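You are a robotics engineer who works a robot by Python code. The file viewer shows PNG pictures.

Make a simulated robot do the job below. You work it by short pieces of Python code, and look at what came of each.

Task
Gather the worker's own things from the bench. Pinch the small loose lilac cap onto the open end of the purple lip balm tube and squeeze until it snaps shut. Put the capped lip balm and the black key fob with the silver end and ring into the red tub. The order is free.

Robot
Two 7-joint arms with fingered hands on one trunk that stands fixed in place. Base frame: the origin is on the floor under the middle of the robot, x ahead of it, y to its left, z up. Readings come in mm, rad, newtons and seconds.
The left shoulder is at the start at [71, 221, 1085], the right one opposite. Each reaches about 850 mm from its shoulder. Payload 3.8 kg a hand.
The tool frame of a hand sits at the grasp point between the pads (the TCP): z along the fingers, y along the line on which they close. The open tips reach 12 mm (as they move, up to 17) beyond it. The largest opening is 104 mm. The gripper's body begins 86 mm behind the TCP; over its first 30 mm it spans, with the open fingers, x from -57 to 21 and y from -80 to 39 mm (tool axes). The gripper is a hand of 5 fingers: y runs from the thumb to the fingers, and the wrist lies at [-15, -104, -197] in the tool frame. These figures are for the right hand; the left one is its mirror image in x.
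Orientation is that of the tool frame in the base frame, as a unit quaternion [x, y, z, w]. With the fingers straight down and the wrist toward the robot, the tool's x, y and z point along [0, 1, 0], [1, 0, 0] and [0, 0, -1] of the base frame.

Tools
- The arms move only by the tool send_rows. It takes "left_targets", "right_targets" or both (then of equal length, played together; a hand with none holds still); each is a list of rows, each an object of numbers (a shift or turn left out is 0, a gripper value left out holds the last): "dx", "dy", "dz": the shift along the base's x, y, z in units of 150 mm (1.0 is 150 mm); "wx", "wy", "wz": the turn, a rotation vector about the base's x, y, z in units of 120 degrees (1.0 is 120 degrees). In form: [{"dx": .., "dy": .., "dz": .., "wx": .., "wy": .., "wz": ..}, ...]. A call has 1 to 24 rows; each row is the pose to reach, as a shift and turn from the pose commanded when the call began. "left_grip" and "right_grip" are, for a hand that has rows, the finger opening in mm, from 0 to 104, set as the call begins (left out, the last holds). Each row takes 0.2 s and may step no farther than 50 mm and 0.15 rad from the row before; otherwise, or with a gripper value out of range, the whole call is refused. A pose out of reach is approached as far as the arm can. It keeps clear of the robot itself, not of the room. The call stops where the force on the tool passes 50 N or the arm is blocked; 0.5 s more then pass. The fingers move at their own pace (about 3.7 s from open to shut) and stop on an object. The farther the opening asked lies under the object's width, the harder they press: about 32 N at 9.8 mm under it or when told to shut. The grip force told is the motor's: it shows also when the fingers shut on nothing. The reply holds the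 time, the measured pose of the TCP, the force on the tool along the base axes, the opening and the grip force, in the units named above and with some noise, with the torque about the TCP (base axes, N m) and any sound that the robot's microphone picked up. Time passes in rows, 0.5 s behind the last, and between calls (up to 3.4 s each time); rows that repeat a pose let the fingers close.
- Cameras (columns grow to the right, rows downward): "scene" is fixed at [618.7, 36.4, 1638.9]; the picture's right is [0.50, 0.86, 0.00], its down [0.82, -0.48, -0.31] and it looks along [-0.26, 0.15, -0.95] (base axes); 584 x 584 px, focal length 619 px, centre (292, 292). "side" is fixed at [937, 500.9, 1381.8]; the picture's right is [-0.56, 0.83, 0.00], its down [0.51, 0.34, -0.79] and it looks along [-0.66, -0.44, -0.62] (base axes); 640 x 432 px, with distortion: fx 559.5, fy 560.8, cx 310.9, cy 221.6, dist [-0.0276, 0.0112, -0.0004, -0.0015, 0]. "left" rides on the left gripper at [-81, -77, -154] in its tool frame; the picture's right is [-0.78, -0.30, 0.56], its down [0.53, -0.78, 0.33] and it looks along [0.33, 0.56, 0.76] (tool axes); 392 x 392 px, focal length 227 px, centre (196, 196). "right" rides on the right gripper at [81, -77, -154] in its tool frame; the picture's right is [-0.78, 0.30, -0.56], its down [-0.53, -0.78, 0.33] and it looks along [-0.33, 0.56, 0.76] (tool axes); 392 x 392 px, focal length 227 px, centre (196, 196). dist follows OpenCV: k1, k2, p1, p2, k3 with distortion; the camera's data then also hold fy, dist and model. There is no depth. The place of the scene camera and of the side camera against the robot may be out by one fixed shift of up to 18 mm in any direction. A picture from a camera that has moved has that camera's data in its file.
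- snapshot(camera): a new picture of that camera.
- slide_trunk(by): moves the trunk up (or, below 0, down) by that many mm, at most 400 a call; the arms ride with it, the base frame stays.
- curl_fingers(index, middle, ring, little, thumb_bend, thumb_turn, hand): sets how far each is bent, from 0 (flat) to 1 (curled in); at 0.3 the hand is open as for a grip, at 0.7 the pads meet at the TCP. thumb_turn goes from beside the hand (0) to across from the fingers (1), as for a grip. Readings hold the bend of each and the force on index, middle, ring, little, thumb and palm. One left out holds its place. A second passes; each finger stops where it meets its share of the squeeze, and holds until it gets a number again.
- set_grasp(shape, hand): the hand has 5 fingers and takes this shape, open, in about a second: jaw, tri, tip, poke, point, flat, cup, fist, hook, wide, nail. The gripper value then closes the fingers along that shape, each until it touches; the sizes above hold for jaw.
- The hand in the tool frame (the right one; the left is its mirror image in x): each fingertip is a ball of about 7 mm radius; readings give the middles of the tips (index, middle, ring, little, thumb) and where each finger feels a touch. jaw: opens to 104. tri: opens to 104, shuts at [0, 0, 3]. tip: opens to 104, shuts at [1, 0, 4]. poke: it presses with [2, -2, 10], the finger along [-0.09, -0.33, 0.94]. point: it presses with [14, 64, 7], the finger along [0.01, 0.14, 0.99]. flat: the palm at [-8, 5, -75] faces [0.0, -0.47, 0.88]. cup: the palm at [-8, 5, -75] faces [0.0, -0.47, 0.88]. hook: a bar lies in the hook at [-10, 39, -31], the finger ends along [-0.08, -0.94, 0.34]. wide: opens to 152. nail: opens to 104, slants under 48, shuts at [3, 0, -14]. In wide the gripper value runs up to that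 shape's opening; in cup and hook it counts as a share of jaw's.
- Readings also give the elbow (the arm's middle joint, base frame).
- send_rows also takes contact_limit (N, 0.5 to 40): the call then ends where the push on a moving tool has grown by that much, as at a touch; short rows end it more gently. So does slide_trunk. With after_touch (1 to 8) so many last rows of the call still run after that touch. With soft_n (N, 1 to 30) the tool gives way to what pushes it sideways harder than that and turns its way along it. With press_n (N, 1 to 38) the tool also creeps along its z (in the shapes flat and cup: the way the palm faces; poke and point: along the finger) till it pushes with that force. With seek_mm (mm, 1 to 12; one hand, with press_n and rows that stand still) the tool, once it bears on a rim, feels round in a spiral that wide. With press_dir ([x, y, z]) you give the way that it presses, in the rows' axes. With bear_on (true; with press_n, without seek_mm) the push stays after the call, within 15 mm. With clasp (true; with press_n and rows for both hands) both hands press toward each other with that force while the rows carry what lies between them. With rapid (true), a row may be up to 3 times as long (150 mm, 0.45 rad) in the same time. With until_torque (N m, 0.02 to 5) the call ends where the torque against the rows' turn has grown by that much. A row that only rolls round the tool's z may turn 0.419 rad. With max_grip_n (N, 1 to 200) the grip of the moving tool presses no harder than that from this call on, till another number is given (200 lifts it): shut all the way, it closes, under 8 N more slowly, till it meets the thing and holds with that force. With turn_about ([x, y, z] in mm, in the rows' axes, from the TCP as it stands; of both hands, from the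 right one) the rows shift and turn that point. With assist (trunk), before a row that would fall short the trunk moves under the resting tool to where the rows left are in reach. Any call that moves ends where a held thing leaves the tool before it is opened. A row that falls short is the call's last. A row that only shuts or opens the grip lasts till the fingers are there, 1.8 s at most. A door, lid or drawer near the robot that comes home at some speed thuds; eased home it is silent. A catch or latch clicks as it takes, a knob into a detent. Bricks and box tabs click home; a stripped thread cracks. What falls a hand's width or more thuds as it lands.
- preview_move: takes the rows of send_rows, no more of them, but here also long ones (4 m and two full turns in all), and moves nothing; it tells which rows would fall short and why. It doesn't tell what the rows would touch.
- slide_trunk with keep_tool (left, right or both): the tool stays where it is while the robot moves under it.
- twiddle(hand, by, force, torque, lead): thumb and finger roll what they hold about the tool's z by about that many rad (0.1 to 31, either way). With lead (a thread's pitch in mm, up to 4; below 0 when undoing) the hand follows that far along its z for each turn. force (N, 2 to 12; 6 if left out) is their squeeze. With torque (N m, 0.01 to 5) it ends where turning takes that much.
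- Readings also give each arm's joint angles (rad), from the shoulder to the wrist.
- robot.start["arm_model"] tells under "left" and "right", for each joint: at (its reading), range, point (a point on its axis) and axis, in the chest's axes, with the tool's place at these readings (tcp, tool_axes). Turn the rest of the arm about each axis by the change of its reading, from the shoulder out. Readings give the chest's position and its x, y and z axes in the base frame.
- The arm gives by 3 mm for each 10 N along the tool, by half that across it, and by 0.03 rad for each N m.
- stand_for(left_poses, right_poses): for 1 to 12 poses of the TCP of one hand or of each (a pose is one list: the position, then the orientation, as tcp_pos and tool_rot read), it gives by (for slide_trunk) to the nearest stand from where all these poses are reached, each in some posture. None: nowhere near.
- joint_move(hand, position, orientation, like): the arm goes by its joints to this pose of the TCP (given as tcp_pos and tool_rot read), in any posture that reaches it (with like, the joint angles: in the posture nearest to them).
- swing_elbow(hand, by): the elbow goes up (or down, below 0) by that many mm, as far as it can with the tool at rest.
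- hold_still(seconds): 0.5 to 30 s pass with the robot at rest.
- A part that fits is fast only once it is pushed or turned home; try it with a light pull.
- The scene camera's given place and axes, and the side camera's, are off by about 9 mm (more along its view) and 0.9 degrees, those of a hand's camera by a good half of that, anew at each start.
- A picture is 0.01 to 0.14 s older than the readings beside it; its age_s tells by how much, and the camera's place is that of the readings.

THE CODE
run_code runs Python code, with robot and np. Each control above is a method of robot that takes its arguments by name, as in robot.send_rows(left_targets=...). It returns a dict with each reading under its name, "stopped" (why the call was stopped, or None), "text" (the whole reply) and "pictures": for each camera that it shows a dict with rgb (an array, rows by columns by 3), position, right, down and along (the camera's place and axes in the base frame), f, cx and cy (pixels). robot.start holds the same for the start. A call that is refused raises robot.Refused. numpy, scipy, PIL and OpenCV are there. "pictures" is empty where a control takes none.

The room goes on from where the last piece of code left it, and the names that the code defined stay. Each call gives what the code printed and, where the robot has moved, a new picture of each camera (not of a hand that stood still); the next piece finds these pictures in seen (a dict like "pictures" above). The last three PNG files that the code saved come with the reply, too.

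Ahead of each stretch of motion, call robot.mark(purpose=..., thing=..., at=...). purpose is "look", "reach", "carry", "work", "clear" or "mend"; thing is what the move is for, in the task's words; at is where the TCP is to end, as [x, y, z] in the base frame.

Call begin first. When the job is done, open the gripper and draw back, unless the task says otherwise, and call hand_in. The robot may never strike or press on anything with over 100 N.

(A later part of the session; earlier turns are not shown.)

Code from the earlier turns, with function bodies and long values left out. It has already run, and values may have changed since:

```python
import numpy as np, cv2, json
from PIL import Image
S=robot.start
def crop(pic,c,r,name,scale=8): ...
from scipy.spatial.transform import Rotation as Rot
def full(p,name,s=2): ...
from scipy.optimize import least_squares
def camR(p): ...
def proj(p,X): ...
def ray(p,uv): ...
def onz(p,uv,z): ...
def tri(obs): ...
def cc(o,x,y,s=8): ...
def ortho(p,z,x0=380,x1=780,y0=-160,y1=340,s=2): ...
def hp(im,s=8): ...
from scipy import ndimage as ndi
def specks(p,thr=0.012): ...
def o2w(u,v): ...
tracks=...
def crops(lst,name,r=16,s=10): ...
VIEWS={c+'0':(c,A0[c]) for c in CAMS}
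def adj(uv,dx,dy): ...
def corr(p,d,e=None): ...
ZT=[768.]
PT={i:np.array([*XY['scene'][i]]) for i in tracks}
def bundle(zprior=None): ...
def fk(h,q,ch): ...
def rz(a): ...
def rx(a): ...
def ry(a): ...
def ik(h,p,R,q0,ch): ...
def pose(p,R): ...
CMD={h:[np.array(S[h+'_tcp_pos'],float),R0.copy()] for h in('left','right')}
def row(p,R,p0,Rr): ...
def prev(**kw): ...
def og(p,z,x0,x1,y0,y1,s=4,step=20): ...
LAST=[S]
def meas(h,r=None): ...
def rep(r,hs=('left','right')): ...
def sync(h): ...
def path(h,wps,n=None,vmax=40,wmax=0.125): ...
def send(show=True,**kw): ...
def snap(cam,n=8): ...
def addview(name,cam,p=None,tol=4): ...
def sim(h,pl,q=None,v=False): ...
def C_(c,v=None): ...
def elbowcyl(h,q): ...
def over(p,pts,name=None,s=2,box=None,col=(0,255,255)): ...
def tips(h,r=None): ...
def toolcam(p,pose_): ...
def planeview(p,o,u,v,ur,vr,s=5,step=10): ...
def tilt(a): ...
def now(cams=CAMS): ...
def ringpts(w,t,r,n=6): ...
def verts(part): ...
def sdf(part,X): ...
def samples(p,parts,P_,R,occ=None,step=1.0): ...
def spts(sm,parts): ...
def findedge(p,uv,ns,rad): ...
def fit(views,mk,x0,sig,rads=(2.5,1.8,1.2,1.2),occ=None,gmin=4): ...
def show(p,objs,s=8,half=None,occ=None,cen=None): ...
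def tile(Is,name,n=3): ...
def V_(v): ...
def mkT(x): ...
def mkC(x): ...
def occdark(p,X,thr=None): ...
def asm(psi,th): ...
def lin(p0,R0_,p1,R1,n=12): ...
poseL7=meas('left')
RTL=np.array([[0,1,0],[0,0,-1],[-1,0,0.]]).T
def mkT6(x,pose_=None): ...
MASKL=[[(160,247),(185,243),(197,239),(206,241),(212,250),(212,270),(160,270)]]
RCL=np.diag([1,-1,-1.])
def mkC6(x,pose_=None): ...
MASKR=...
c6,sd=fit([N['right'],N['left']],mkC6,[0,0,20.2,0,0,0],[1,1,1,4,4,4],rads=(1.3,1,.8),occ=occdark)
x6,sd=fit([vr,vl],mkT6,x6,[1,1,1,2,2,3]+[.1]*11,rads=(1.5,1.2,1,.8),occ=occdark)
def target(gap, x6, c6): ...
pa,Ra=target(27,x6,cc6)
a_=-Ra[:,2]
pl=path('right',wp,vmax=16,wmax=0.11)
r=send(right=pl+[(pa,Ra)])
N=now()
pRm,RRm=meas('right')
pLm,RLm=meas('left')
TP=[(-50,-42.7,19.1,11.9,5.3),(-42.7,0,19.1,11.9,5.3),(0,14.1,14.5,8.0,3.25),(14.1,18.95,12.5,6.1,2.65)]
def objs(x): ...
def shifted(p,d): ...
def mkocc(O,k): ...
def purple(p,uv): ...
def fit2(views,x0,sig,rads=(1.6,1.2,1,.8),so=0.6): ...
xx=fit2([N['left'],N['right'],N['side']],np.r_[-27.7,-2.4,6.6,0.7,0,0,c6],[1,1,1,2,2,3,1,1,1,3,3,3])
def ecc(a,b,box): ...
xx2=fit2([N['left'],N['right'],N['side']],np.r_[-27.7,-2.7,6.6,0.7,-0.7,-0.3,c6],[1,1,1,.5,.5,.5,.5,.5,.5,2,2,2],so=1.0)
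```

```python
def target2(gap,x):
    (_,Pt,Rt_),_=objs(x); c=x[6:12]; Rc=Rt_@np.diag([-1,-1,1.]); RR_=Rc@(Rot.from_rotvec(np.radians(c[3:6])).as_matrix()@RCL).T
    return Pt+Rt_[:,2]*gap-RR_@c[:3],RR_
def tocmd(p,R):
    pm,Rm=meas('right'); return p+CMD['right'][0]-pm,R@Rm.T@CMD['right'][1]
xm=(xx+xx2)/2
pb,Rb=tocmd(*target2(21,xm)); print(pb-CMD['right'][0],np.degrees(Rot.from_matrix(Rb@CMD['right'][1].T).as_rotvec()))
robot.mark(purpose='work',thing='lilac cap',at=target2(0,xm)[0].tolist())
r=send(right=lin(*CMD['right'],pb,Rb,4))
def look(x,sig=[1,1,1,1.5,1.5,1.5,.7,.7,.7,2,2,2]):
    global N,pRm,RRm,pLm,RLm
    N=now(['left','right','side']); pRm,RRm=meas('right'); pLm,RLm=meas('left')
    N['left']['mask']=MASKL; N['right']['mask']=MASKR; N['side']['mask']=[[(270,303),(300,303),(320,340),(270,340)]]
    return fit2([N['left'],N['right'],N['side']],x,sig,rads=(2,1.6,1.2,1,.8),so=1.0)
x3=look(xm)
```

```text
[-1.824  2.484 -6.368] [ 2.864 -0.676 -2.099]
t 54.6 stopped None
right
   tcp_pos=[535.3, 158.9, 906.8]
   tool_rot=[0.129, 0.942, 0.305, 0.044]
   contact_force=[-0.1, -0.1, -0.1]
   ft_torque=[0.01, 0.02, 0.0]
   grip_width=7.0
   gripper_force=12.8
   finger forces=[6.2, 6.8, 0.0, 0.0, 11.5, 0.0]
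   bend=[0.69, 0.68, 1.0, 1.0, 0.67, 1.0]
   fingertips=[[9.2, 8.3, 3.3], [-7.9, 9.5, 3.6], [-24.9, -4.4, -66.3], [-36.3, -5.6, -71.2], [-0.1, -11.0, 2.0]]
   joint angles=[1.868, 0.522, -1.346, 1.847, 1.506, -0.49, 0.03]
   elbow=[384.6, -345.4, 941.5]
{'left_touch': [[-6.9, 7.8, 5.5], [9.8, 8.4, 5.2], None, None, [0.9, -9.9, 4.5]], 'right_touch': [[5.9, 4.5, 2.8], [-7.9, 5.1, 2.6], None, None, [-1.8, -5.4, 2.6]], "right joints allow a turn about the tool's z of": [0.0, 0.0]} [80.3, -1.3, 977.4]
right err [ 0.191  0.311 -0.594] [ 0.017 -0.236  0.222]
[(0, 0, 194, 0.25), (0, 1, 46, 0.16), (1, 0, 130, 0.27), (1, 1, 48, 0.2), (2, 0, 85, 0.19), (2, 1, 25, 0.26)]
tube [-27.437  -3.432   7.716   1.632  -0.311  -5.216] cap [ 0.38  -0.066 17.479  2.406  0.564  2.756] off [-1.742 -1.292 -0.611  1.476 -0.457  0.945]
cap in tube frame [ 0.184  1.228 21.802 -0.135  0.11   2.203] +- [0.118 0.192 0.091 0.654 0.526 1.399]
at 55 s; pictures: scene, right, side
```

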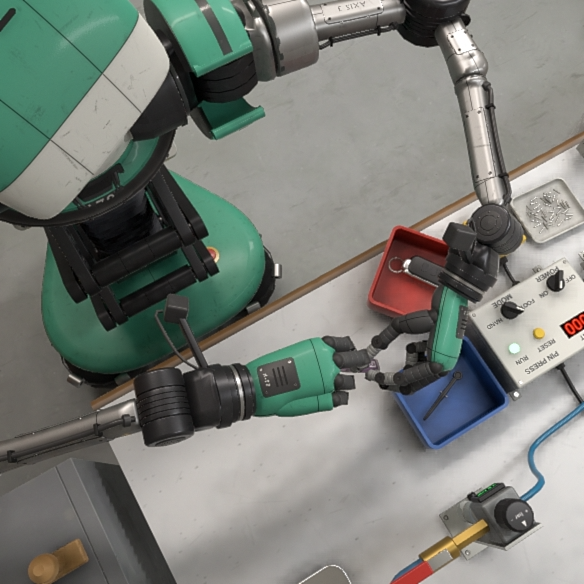

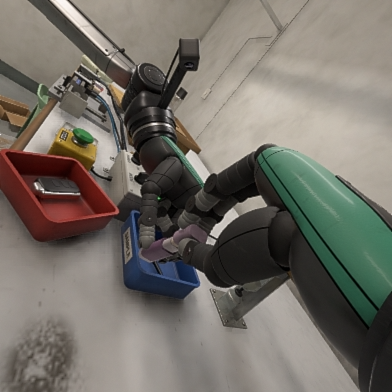

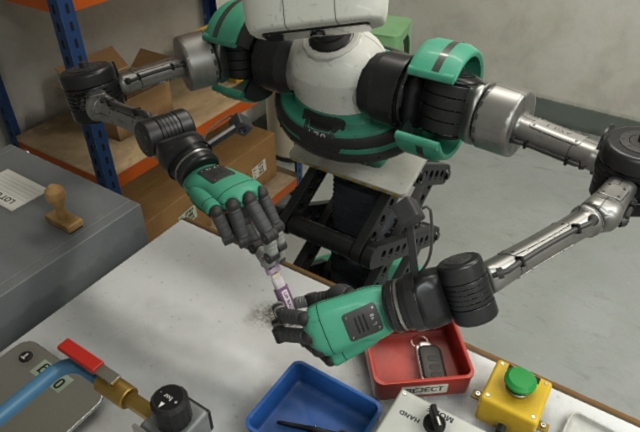

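View /workdir/runs/start0/a.png

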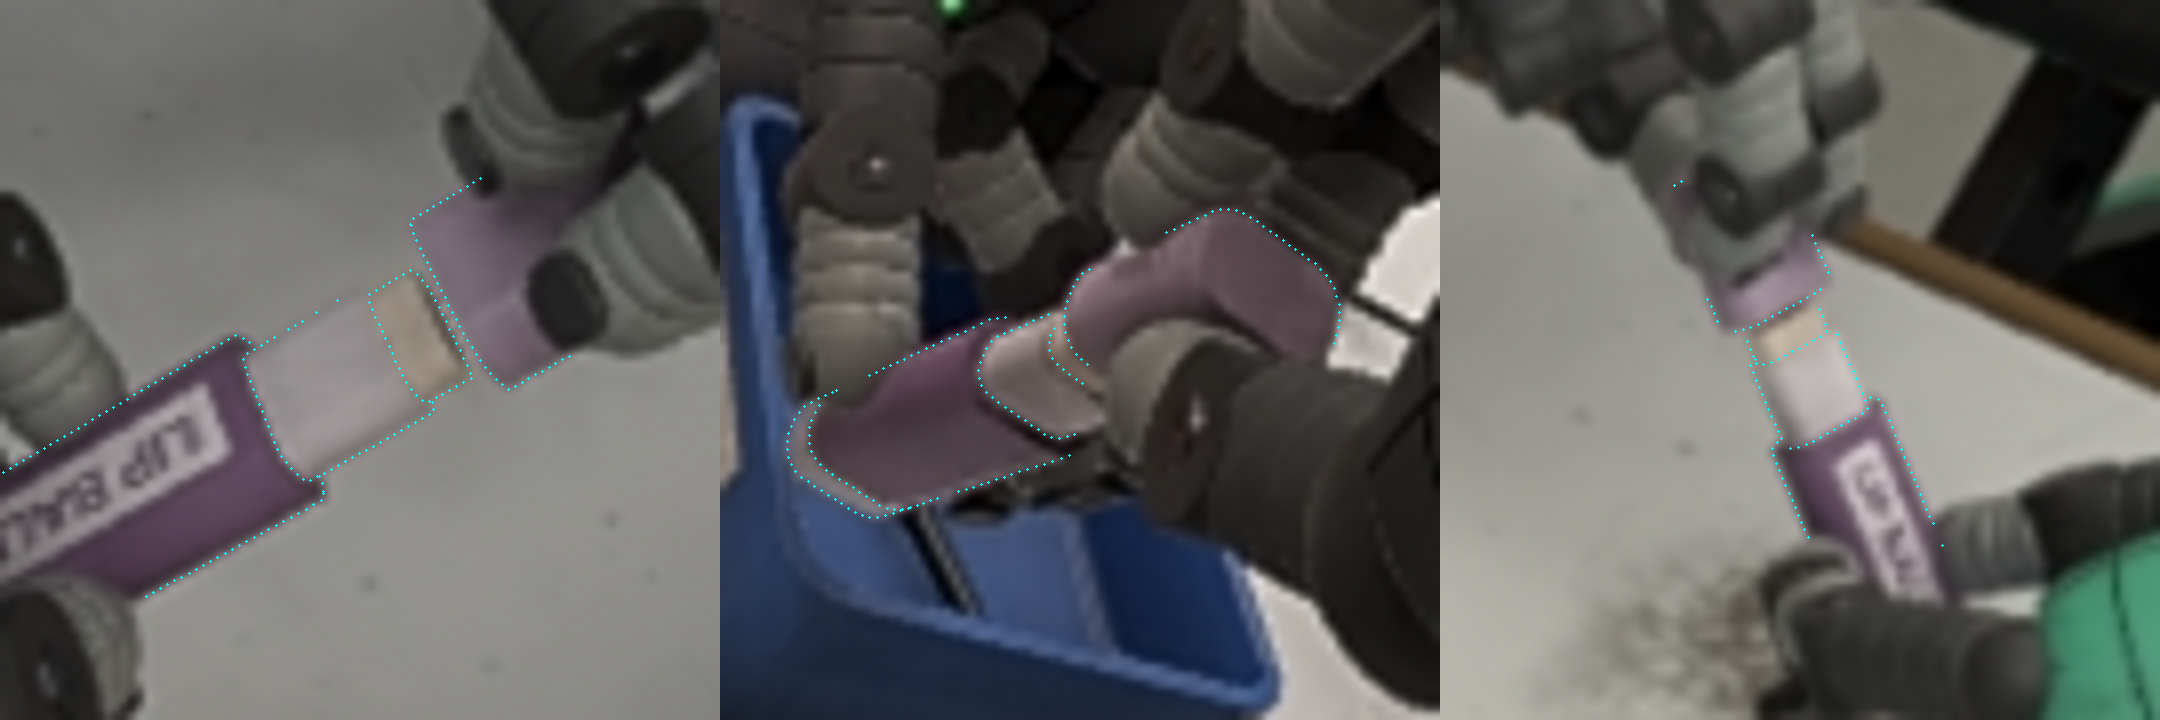

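```python
for g in (15,8,0,-6,-12,-20):
    print(g,prev(right=[tocmd(*target2(g,x3))]).split('\n')[0])
print(meas('left'),LAST[0]['left_fingertips'])
print(ecc(VIEWS['left7'][1],N['left'],(205,219,218,230)))
print(toolcam(N['left'],meas('left'))['position'],toolcam(V_('left7'),poseL7)['position'])
```

```text
15 every row is in reach
8 every row is in reach
0 every row is in reach
-6 every row is in reach
-12 every row is in reach
-20 every row is in reach
(array([549. , 199.1, 854.6]), array([[ 0.132,  0.966, -0.222],
       [ 0.514, -0.258, -0.818],
       [-0.848, -0.006, -0.53 ]])) [[-7.3, 11.4, 4.3], [9.8, 12.0, 2.7], [25.2, -3.9, -65.7], [37.1, -5.8, -71.1], [0.7, -15.3, 2.4]]
(0.99, array([-0.021, -0.065]))
[ -80.853  -80.589 -152.876] [ -81.32   -81.127 -151.971]
at 55 s; pictures: scene, side
```

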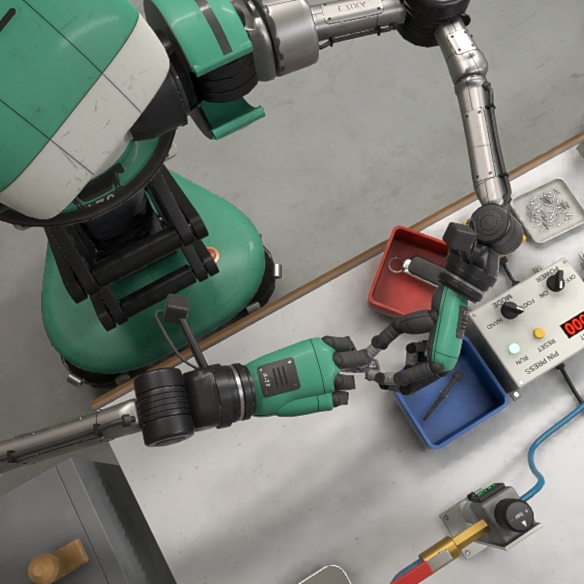

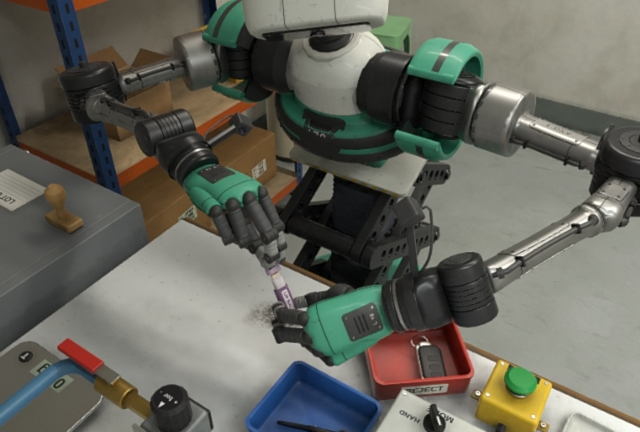

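```python
def vo(p):
    sp=specks(p); ids=list(tracks); W=np.array([[*PT[i],ZT[0]] for i in ids]); uv=proj(p,W)
    D=np.linalg.norm(uv[:,None]-sp[None,:,:2],axis=2); m=[(i,D[i].argmin()) for i in range(len(W)) if D[i].min()<2.5]
    d=np.array([sp[j,:2]-uv[i] for i,j in m]); return len(m),np.median(d,0),d.std(0)
for c in N: print(c,vo(N[c]))
for h in('left','right'):
    raw=snap(h,1); tcn=toolcam(raw,meas(h)); print(h,tcn['position'],tcn['along'], toolcam(S['pictures'][h],meas(h,S))['position'])
print(seen['right']['position'],r['pictures'].keys() and r['pictures']['right']['position'],raw['position'])
x3b=look(xm)
```

```text
left (60, array([0.222, 0.031]), array([0.416, 0.592]))
right (6, array([-1.073,  1.053]), array([1.12 , 0.992]))
side (34, array([-0.02 , -0.006]), array([0.29 , 0.371]))
left [ -81.573  -77.075 -155.49 ] [0.333 0.555 0.762] [ -80.381  -77.981 -154.624]
right [  82.153  -77.808 -153.71 ] [-0.334  0.557  0.76 ] [  82.419  -78.619 -154.673]
[414.5  33.7 985.3] dict_keys([]) [414.5  33.7 985.3]
[(0, 0, 191, 0.26), (0, 1, 46, 0.16), (1, 0, 131, 0.27), (1, 1, 48, 0.2), (2, 0, 85, 0.19), (2, 1, 27, 0.25)]
tube [-27.452  -3.461   7.727   1.612  -0.334  -5.343] cap [ 0.409 -0.069 17.479  2.4    0.612  2.805] off [-1.775 -1.316 -0.583  1.484 -0.466  0.966]
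cap in tube frame [ 0.19   1.23  21.786 -0.111  0.183  2.282] +- [0.117 0.19  0.091 0.65  0.52  1.397]
at 55 s; pictures: none, as the robot has not moved
```

```python
def axviews(x,name='a.png',zr=(-30,45)):
    (_,Pt,Rt_),_=objs(x); Is=[]
    for i,c in enumerate(['left','right','side']):
        p=shifted(N[c],x[12+2*i:14+2*i]); d=Pt-p['position']; u=np.cross(Rt_[:,2],d); u/=np.linalg.norm(u); print(c,'lateral dir in tube frame',Rt_.T@u)
        I=planeview(p,Pt,u,-Rt_[:,2],(-20,20),(-zr[1],-zr[0]),14,5); Is.append(I)
    Image.fromarray(np.hstack(Is)).save(name)
axviews(x3b,'b.png')
```

```text
left lateral dir in tube frame [0.86 0.51 0.  ]
right lateral dir in tube frame [-0.78   0.626  0.   ]
side lateral dir in tube frame [ 0.933 -0.361  0.   ]
at 55 s; pictures: b.png
```

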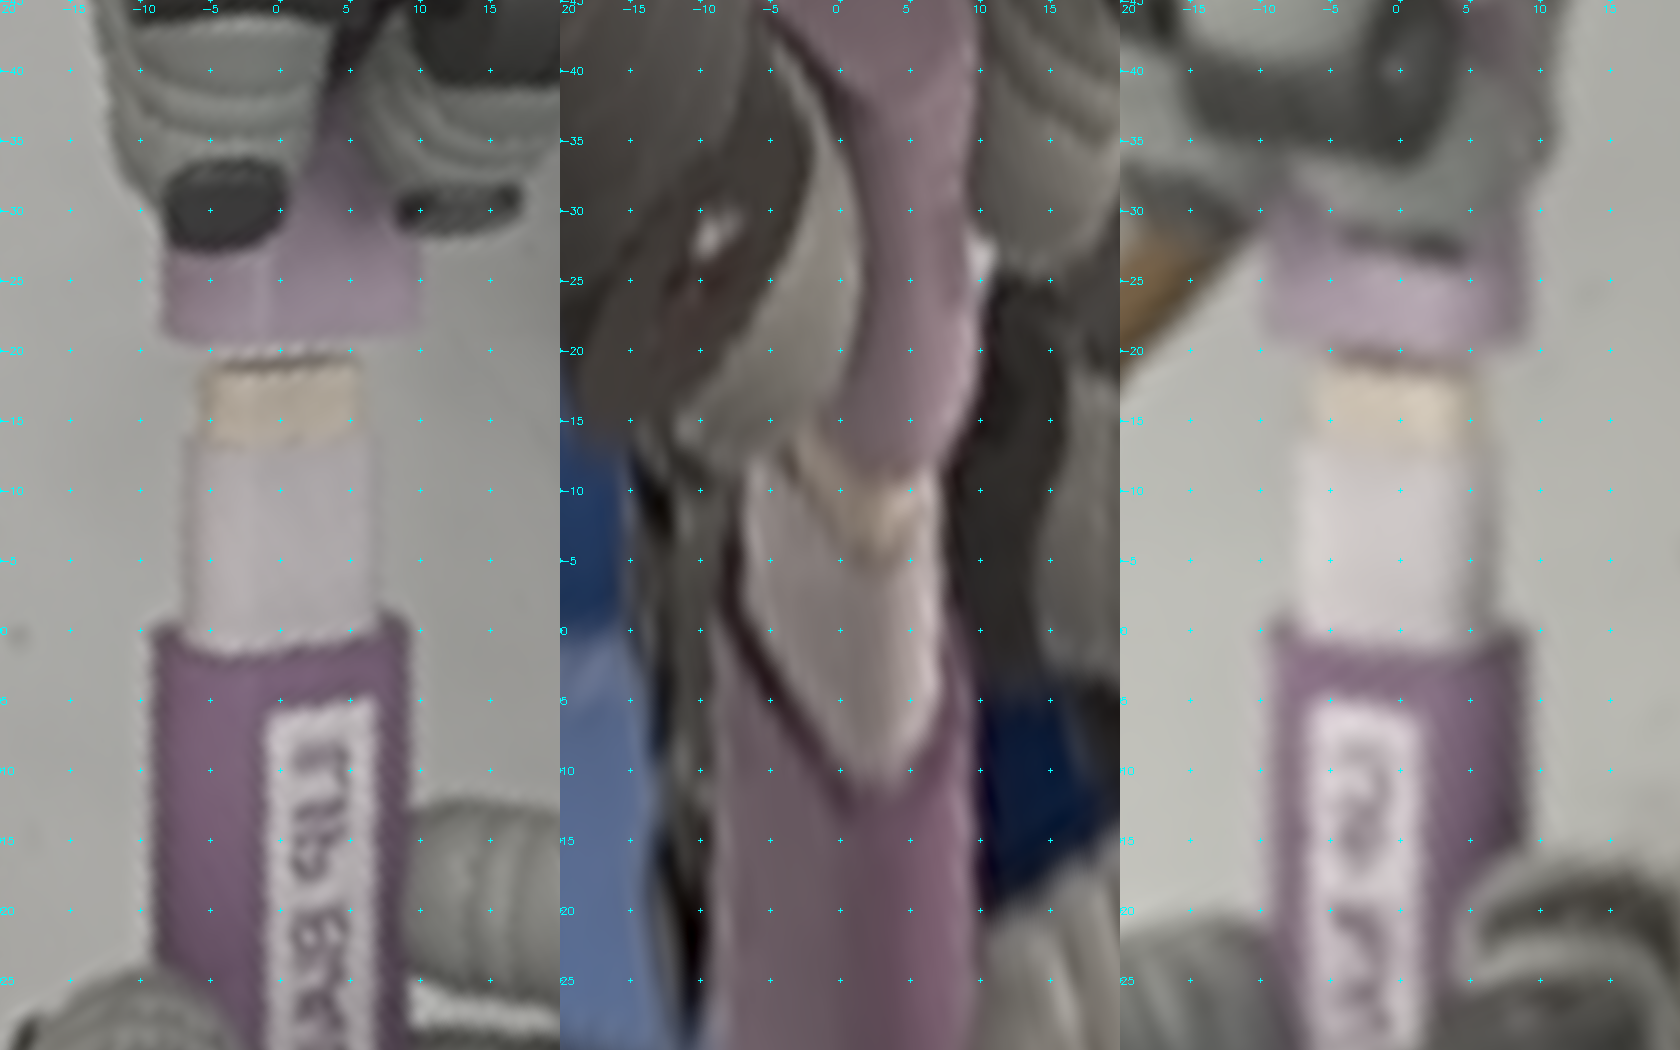

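```python
xu=x3b.copy(); xu[5]+=1.0
pl=[tocmd(*target2(g,xu)) for g in(21,20,18.8,17.6,16.4,15.2,14,12.8,11.5,10,8.5,7,5.5,4,3)]
r=send(right=pl,contact_limit=3.0); rep(r,['left'])
x4=look(xm); axviews(x4,'b.png')
```

```text
t 56.3 stopped stopped in row 6 (right hand): the force on the tool changed by as much as was asked; the commanded pose now lies on the row's line, as far along as the tool got
right
   tcp_pos=[534.8, 159.4, 905.5]
   tool_rot=[0.144, 0.94, 0.307, 0.042]
   contact_force=[0.0, -0.4, 1.2]
   ft_torque=[0.02, 0.02, -0.03]
   grip_width=7.2
   gripper_force=17.5
   finger forces=[10.0, 8.5, 0.0, 0.1, 16.1, 0.1]
   bend=[0.69, 0.69, 1.0, 1.0, 0.67, 1.0]
   fingertips=[[7.3, 8.3, 3.7], [-8.8, 9.0, 3.1], [-24.9, -4.4, -66.3], [-36.3, -5.6, -71.2], [-0.1, -11.0, 2.0]]
   joint angles=[1.868, 0.524, -1.356, 1.861, 1.433, -0.48, 0.12]
   elbow=[384.6, -345.4, 941.5]
{'left_touch': [[-9.3, 7.1, 5.2], [8.6, 8.3, 5.1], None, None, [1.0, -11.2, 4.4]], 'right_touch': [[6.7, 4.8, 3.7], [-8.3, 4.7, 3.3], None, None, [0.3, -5.9, 1.7]], "right joints allow a turn about the tool's z of": [0.0, 0.0], 'stopped in row 6 (right hand)': "the force on the tool changed by as much as was asked; the commanded pose now lies on the row's line, as far along as the tool got"} [80.2, -1.3, 977.4]
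right err [-2.402 -8.33  14.436] [ 0.163 -0.054 -0.183]
t 56.3 stopped stopped in row 6 (right hand): the force on the tool changed by as much as was asked; the commanded pose now lies on the row's line, as far along as the tool got
left
   tcp_pos=[550.0, 199.2, 853.3]
   tool_rot=[0.693, 0.534, -0.386, 0.293]
   contact_force=[-0.2, 0.8, -1.9]
   ft_torque=[-0.01, 0.03, -0.02]
   grip_width=10.7
   gripper_force=21.3
   finger forces=[9.7, 8.1, 0.0, 0.1, 18.4, 0.0]
   bend=[0.67, 0.66, 1.0, 1.0, 0.63, 1.0]
   fingertips=[[-9.7, 10.8, 4.2], [7.6, 12.0, 4.0], [25.2, -3.9, -65.7], [37.1, -5.8, -71.1], [0.7, -15.3, 2.4]]
   joint angles=[2.19, 1.433, -1.862, 1.871, 2.564, -0.747, 0.056]
   elbow=[182.7, 507.8, 967.2]
{'left_touch': [[-9.3, 7.1, 5.2], [8.6, 8.3, 5.1], None, None, [1.0, -11.2, 4.4]], 'right_touch': [[6.7, 4.8, 3.7], [-8.3, 4.7, 3.3], None, None, [0.3, -5.9, 1.7]], "right joints allow a turn about the tool's z of": [0.0, 0.0], 'stopped in row 6 (right hand)': "the force on the tool changed by as much as was asked; the commanded pose now lies on the row's line, as far along as the tool got"} [80.2, -1.3, 977.4]
[(0, 0, 180, 0.27), (0, 1, 42, 0.28), (1, 0, 136, 0.28), (1, 1, 49, 0.23), (2, 0, 83, 0.19), (2, 1, 19, 0.15)]
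tube [-29.249  -5.125   5.606  -2.275  -4.892  -5.508] cap [-1.681 -1.041 18.41   2.521 -2.236  6.239] off [-3.559  0.419  0.606 -0.186  0.434  0.756]
cap in tube frame [ 4.289 -2.866 18.66   3.627  2.035 -2.948] +- [0.128 0.217 0.101 0.718 0.55  1.514]
left lateral dir in tube frame [0.868 0.497 0.   ]
right lateral dir in tube frame [-0.865  0.501 -0.   ]
side lateral dir in tube frame [ 0.921 -0.389  0.   ]
at 56 s; pictures: scene, right, side, b.png
```

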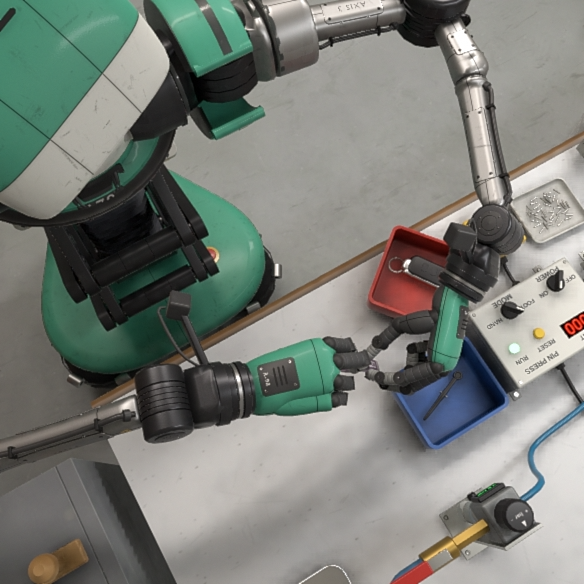

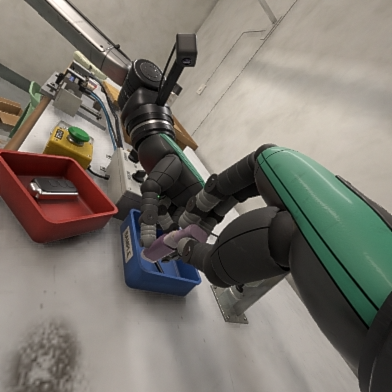

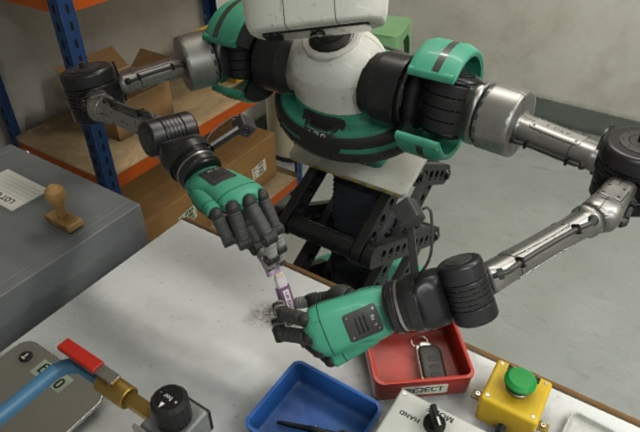

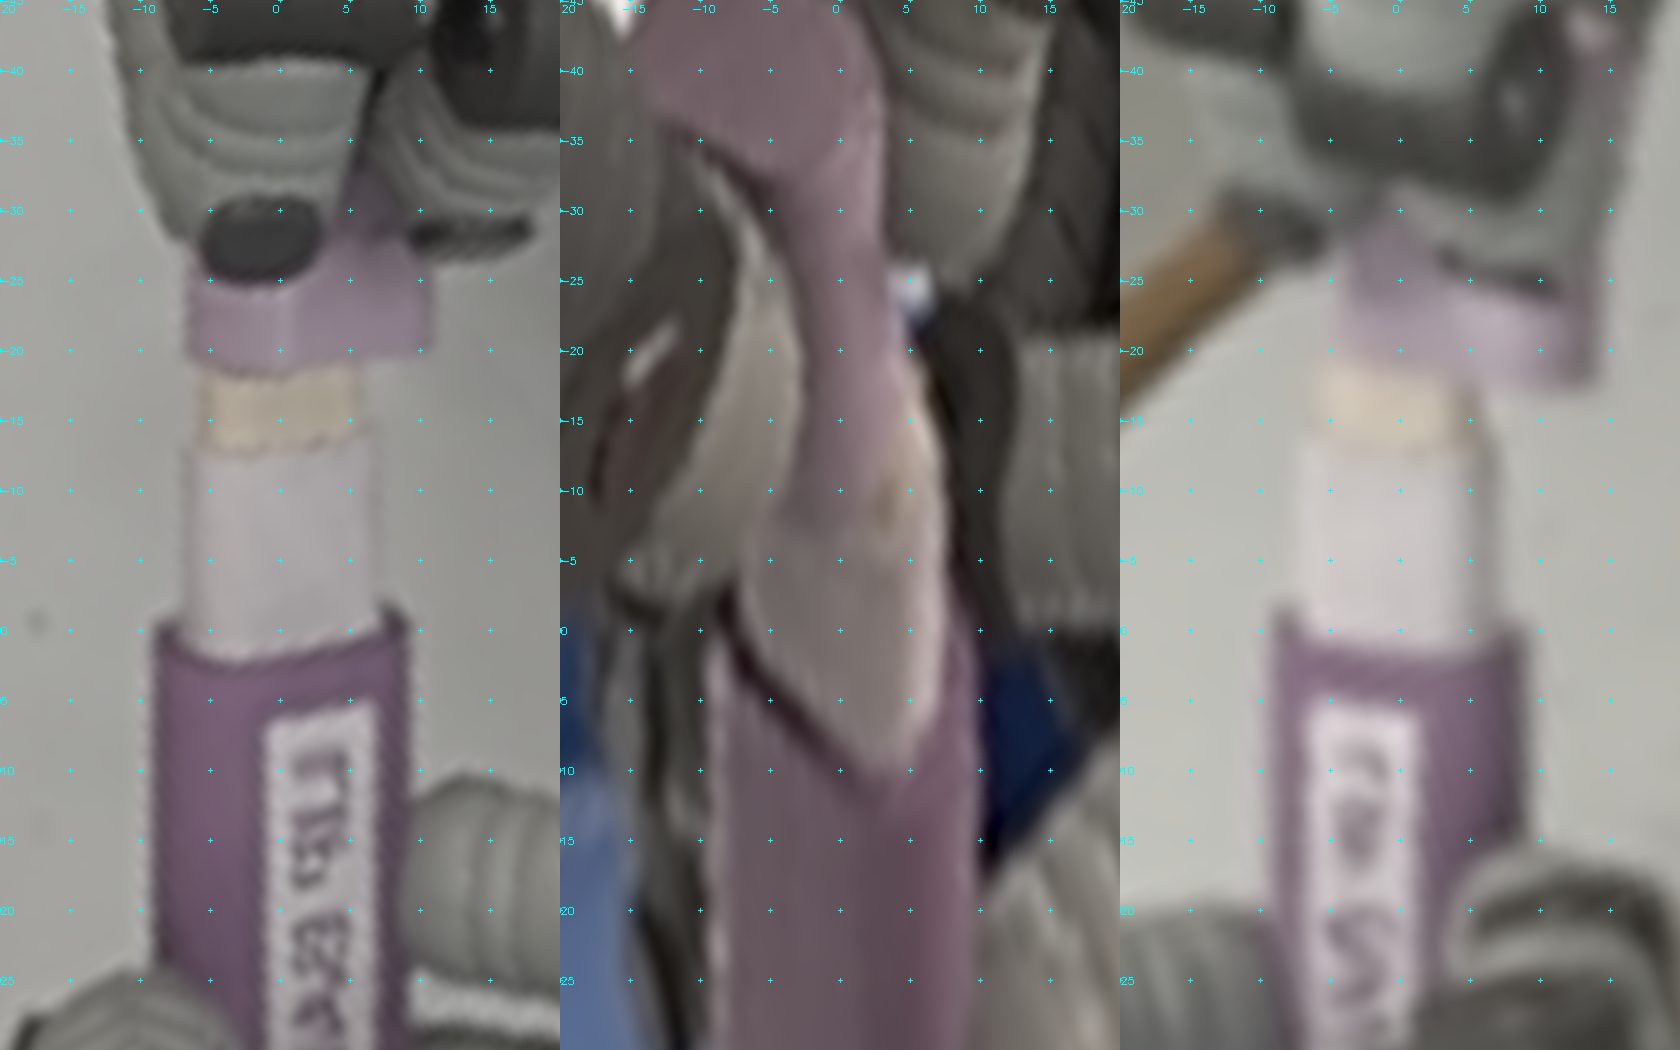

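```python
tile([over(p,[],None,8,(160,185,265,270)) for p in(VIEWS['left7'][1],N['left'])],'a.png',2)
over(N['right'],[],'b.png',10,(125,185,225,275)); over(N['side'],[],'c.png',10,(240,230,330,345))
for c in N: print(c,vo(N[c]))
print(ecc(VIEWS['left7'][1],N['left'],(205,219,218,230)),ecc(VIEWS['left7'][1],N['left'],(186,231,197,240)))
for h in('left','right'):
    raw=snap(h,1); tcn=toolcam(raw,meas(h)); print(h,tcn['position'])
x4=fit2([N['left'],N['right'],N['side']],x4,[2,2,2,3,3,3,1,1,1,3,3,3],so=0.25)
```

```text
left (56, array([-1.148,  0.178]), array([0.418, 0.395]))
right (13, array([0.448, 0.744]), array([0.5  , 0.394]))
side (33, array([-0.025, -0.04 ]), array([0.202, 0.254]))
(0.97, array([0.535, 0.997])) (0.98, array([ 0.672, -0.105]))
left [ -80.966  -77.088 -156.083]
right [  80.864  -76.807 -152.812]
[(0, 0, 136, 0.25), (0, 1, 18, 0.18), (1, 0, 137, 0.28), (1, 1, 44, 0.18), (2, 0, 83, 0.21), (2, 1, 20, 0.16)]
tube [-28.502  -4.505   4.719  -2.422  -5.064  -5.429] cap [-2.192 -0.238 19.081  3.005 -1.198  6.215] off [-0.164 -0.073  0.085  0.143  0.235 -0.024]
cap in tube frame [ 4.295 -2.985 18.786  3.248  3.237 -2.933] +- [0.141 0.231 0.152 0.754 0.645 1.498]
at 56 s; pictures: b.png, c.png
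```

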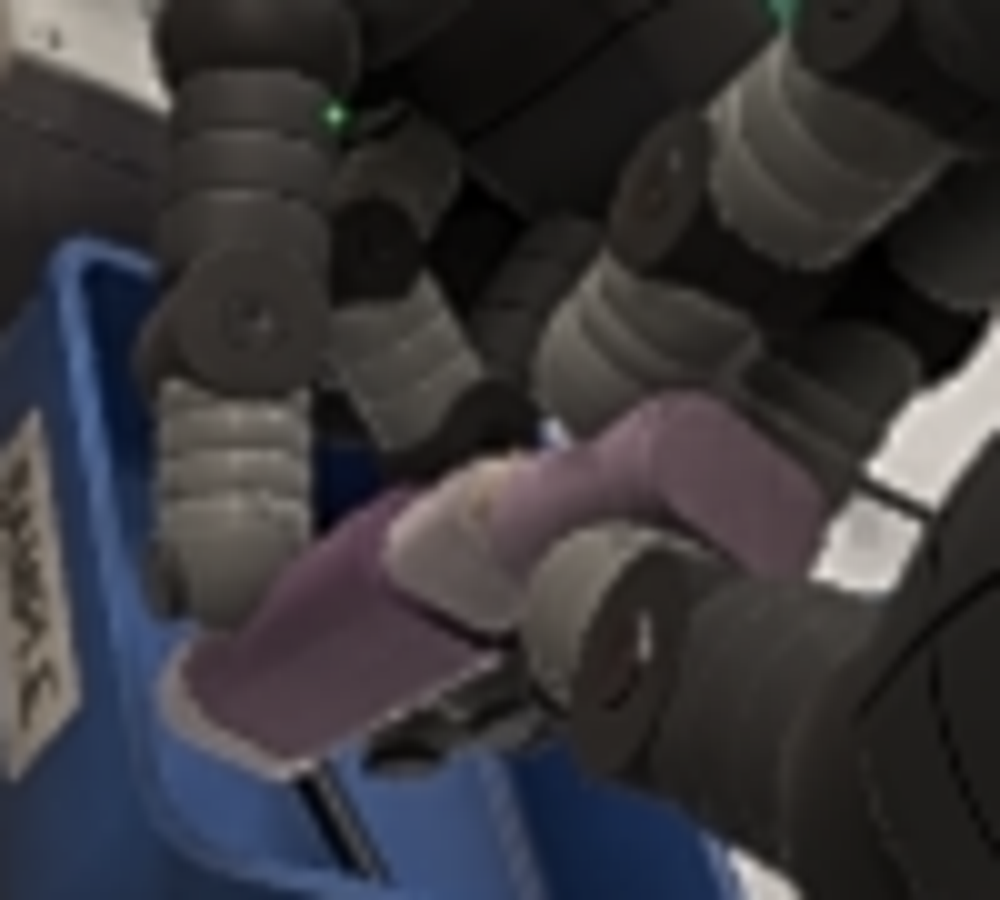

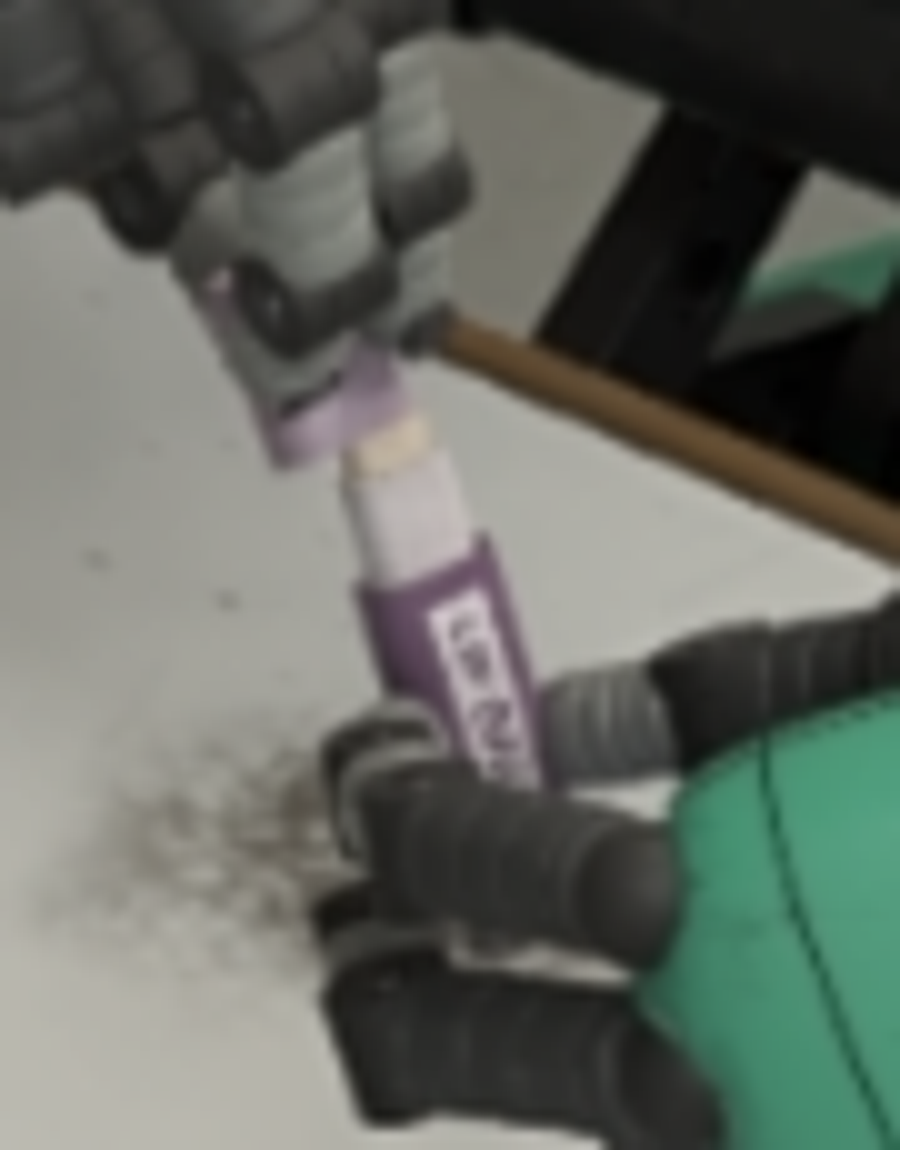

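```python
a_=-CMD['right'][1][:,2]; p0,R0r=CMD['right']; p1=p0+a_*2.8
robot.mark(purpose='mend',thing='lilac cap',at=p1.tolist())
r=send(right=[(p0+a_*1.5,R0r),(p1,R0r)]); rep(r,['left'])
def look(xs,sig=[1,1,1,2,2,2,1,1,1,2,2,2],so=0.7):
    global N,pRm,RRm,pLm,RLm
    N=now(['left','right','side']); pRm,RRm=meas('right'); pLm,RLm=meas('left')
    for c in('left',):
        o=vo(N[c]); print(c,o); N[c]['cx']+=o[1][0]; N[c]['cy']+=o[1][1]
    N['left']['mask']=MASKL; N['right']['mask']=MASKR; N['side']['mask']=[[(270,303),(300,303),(320,340),(270,340)]]
    print('label shift',ecc(VIEWS['left7'][1],N['left'],(205,219,218,230)))
    return fit2([N['left'],N['right'],N['side']],xs,sig,rads=(2.5,2,1.6,1.2,1,.8),so=so)
x5=look((xm+x4)/2); axviews(x5,'b.png'); Image.open('a.png').save('c.png')
```

```text
t 57.1 stopped None
right
   tcp_pos=[534.8, 158.0, 906.7]
   tool_rot=[0.143, 0.94, 0.307, 0.041]
   contact_force=[0.5, -0.3, 0.4]
   ft_torque=[0.01, 0.0, -0.01]
   grip_width=5.2
   gripper_force=12.7
   finger forces=[6.4, 6.0, 0.0, 0.1, 11.0, 0.1]
   bend=[0.69, 0.68, 1.0, 1.0, 0.67, 1.0]
   fingertips=[[9.1, 7.2, 3.7], [-7.6, 10.0, 3.3], [-24.9, -4.4, -66.3], [-36.3, -5.6, -71.2], [1.1, -11.7, 3.2]]
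   joint angles=[1.869, 0.531, -1.353, 1.869, 1.435, -0.485, 0.122]
   elbow=[381.4, -341.4, 942.1]
{'left_touch': [[-9.0, 7.2, 5.0], [8.3, 7.6, 5.2], None, None, [0.1, -10.4, 3.8]], 'right_touch': [[6.5, 4.1, 3.5], [-7.2, 5.3, 2.8], None, None, [0.3, -5.9, 2.2]], "right joints allow a turn about the tool's z of": [0.0, 0.0]} [80.2, -1.3, 977.4]
right err [ 0.468  0.182 -1.063] [0.012 0.073 0.143]
t 57.1 stopped None
left
   tcp_pos=[549.9, 199.1, 853.5]
   tool_rot=[0.693, 0.534, -0.386, 0.293]
   contact_force=[0.3, -0.6, -0.6]
   ft_torque=[-0.01, -0.01, -0.01]
   grip_width=10.7
   gripper_force=21.8
   finger forces=[9.5, 7.6, 0.1, 0.0, 18.2, 0.0]
   bend=[0.67, 0.66, 1.0, 1.0, 0.63, 1.0]
   fingertips=[[-9.7, 10.8, 4.2], [7.6, 12.0, 4.0], [25.2, -3.9, -65.7], [37.1, -5.8, -71.1], [-0.5, -15.4, 2.5]]
   joint angles=[2.19, 1.433, -1.862, 1.873, 2.564, -0.747, 0.056]
   elbow=[182.7, 507.8, 967.2]
{'left_touch': [[-9.0, 7.2, 5.0], [8.3, 7.6, 5.2], None, None, [0.1, -10.4, 3.8]], 'right_touch': [[6.5, 4.1, 3.5], [-7.2, 5.3, 2.8], None, None, [0.3, -5.9, 2.2]], "right joints allow a turn about the tool's z of": [0.0, 0.0]} [80.2, -1.3, 977.4]
left (57, array([-1.193,  0.139]), array([0.377, 0.424]))
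label shift (0.97, array([0.958, 0.765]))
[(0, 0, 182, 0.25), (0, 1, 47, 0.16), (1, 0, 130, 0.32), (1, 1, 45, 0.23), (2, 0, 87, 0.23), (2, 1, 23, 0.26)]
tube [-29.081  -4.923   5.964  -1.672  -4.379  -5.327] cap [-0.037 -1.634 18.942  2.402 -0.921  4.833] off [-1.849 -0.034 -1.383  0.467  0.374  0.418]
cap in tube frame [ 2.786 -3.5   19.879  3.169  2.862 -1.558] +- [0.126 0.194 0.096 0.655 0.52  1.376]
left lateral dir in tube frame [ 0.868  0.496 -0.   ]
right lateral dir in tube frame [-0.853  0.522  0.   ]
side lateral dir in tube frame [ 0.922 -0.387 -0.   ]
at 57 s; pictures: scene, side, b.png
```

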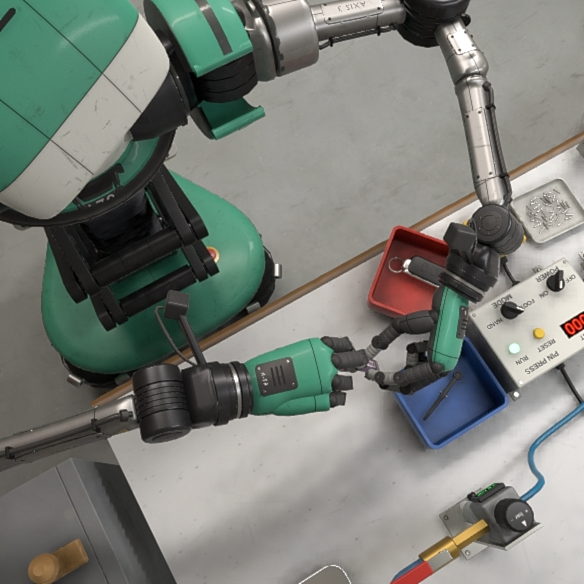

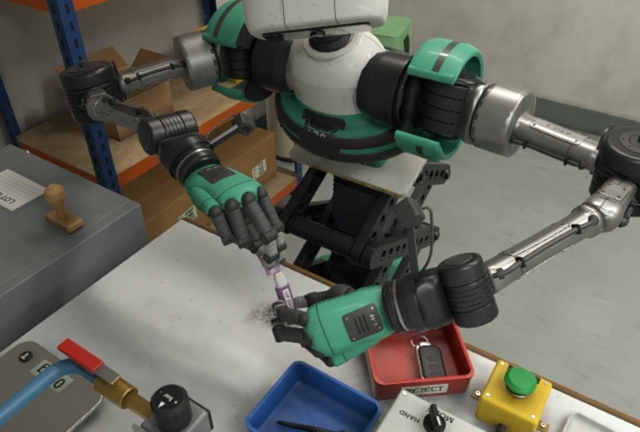

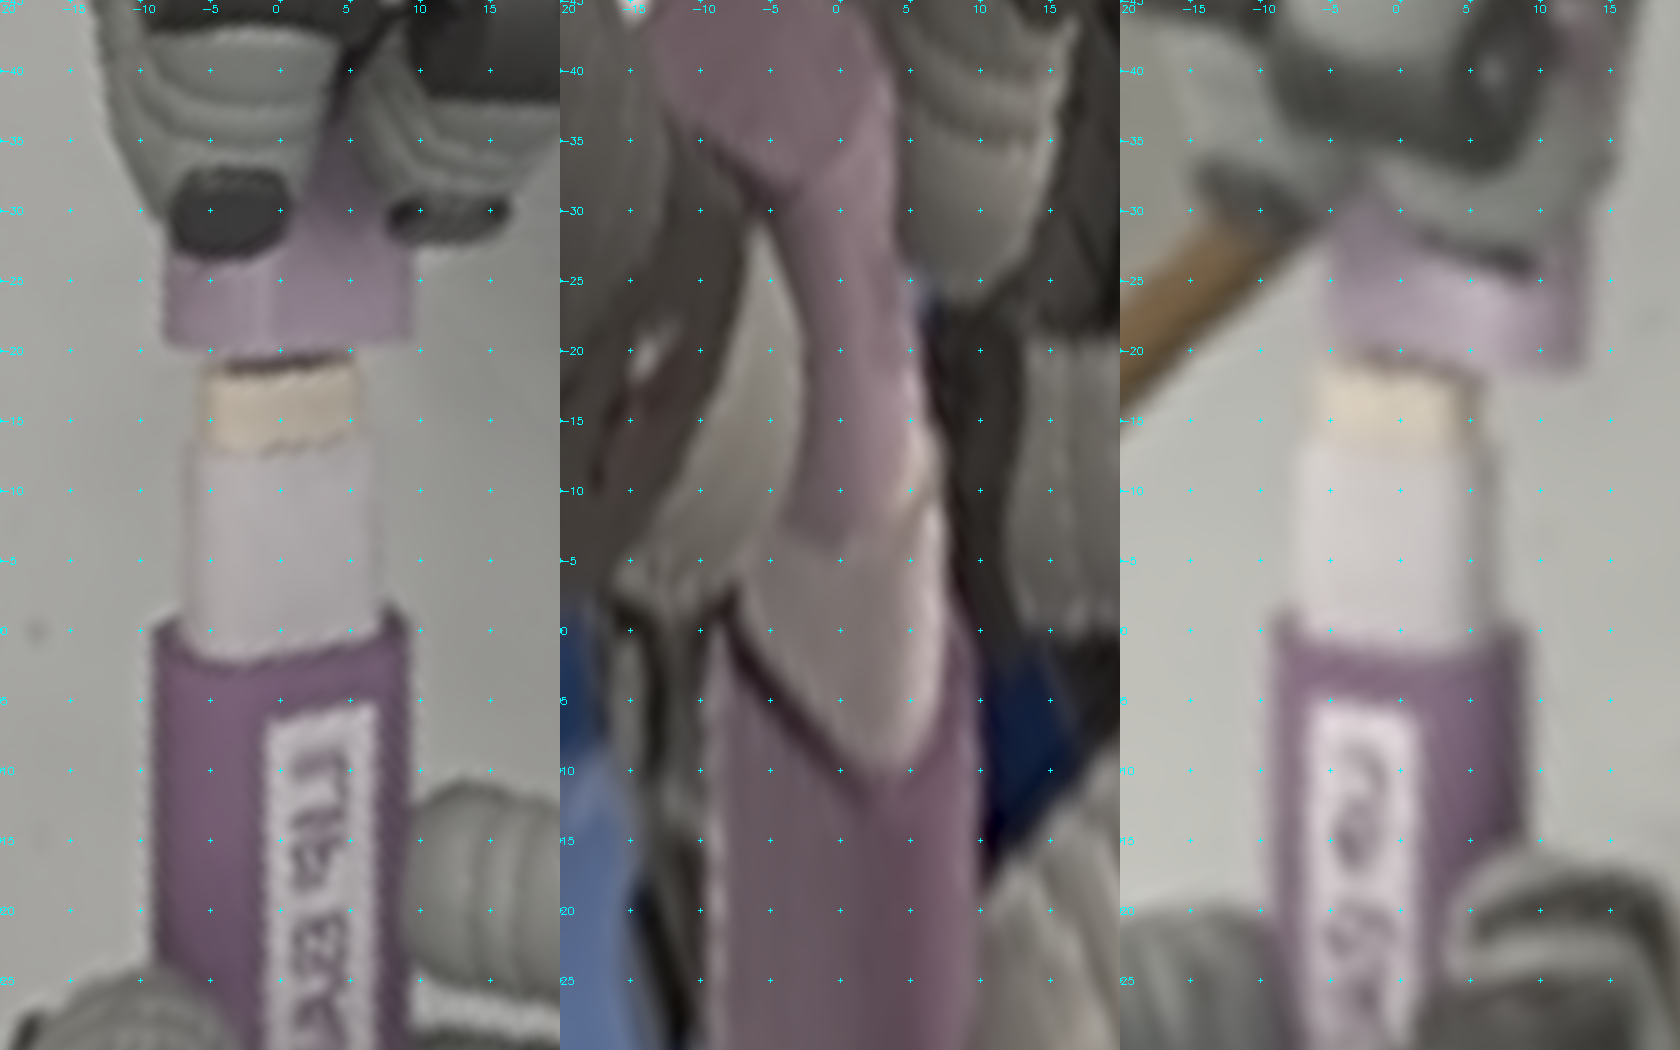

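```python
xu=x5.copy()
pl=[tocmd(*target2(g,xu)) for g in(21.5,21.2,20.5)]
pl[0]=lin(*CMD['right'],*pl[0],2)[0]
robot.mark(purpose='mend',thing='lilac cap',at=pl[-1][0].tolist())
def brief(r):
    for h in('left','right'): print(h,r[h+'_tcp_pos'],'F',r[h+'_contact_force'],r.get(h+'_mean force'),'grip',r[h+'_gripper_force'],r[h+'_finger forces'],r.get(h+'_touch'))
    print(r['t'],r['stopped'],{k:v for k,v in r.items() if k not in S and not k.startswith(('left','right','stopped')) and k!='pictures'})
r=send(right=pl,show=False); brief(r)
x6_=look(x5); axviews(x6_,'b.png')
```

```text
right err [ 0.33   1.22  -2.379] [-0.341  0.08   0.177]
left [549.8, 199.1, 853.4] F [0.1, -0.6, -0.9] None grip 22.0 [9.4, 7.6, 0.0, 0.1, 18.3, 0.0] [[-9.2, 7.5, 5.0], [8.0, 7.0, 5.0], None, None, [0.0, -11.1, 3.9]]
right [532.5, 163.8, 908.2] F [0.2, 0.1, -0.2] None grip 12.7 [6.4, 6.1, 0.0, 0.0, 11.0, 0.1] [[6.6, 4.1, 3.5], [-7.6, 5.0, 2.9], None, None, [0.1, -6.8, 2.2]]
58.2 None {}
left (60, array([-1.137,  0.208]), array([0.442, 0.474]))
label shift (0.97, array([1.479, 0.458]))
[(0, 0, 181, 0.26), (0, 1, 43, 0.17), (1, 0, 117, 0.28), (1, 1, 49, 0.28), (2, 0, 81, 0.21), (2, 1, 30, 0.28)]
tube [-29.18   -4.46    5.747  -1.365  -2.943  -5.406] cap [-0.253 -1.311 17.744  1.928 -0.08   4.685] off [-1.599 -0.151  0.458 -0.952  0.034  0.309]
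cap in tube frame [-1.151  0.223 20.091 -0.123 -0.684  0.331] +- [0.116 0.191 0.098 0.674 0.526 1.381]
left lateral dir in tube frame [ 0.863  0.505 -0.   ]
right lateral dir in tube frame [-0.76   0.649  0.   ]
side lateral dir in tube frame [ 0.925 -0.379  0.   ]
at 58 s; pictures: scene, right, side, b.png
```

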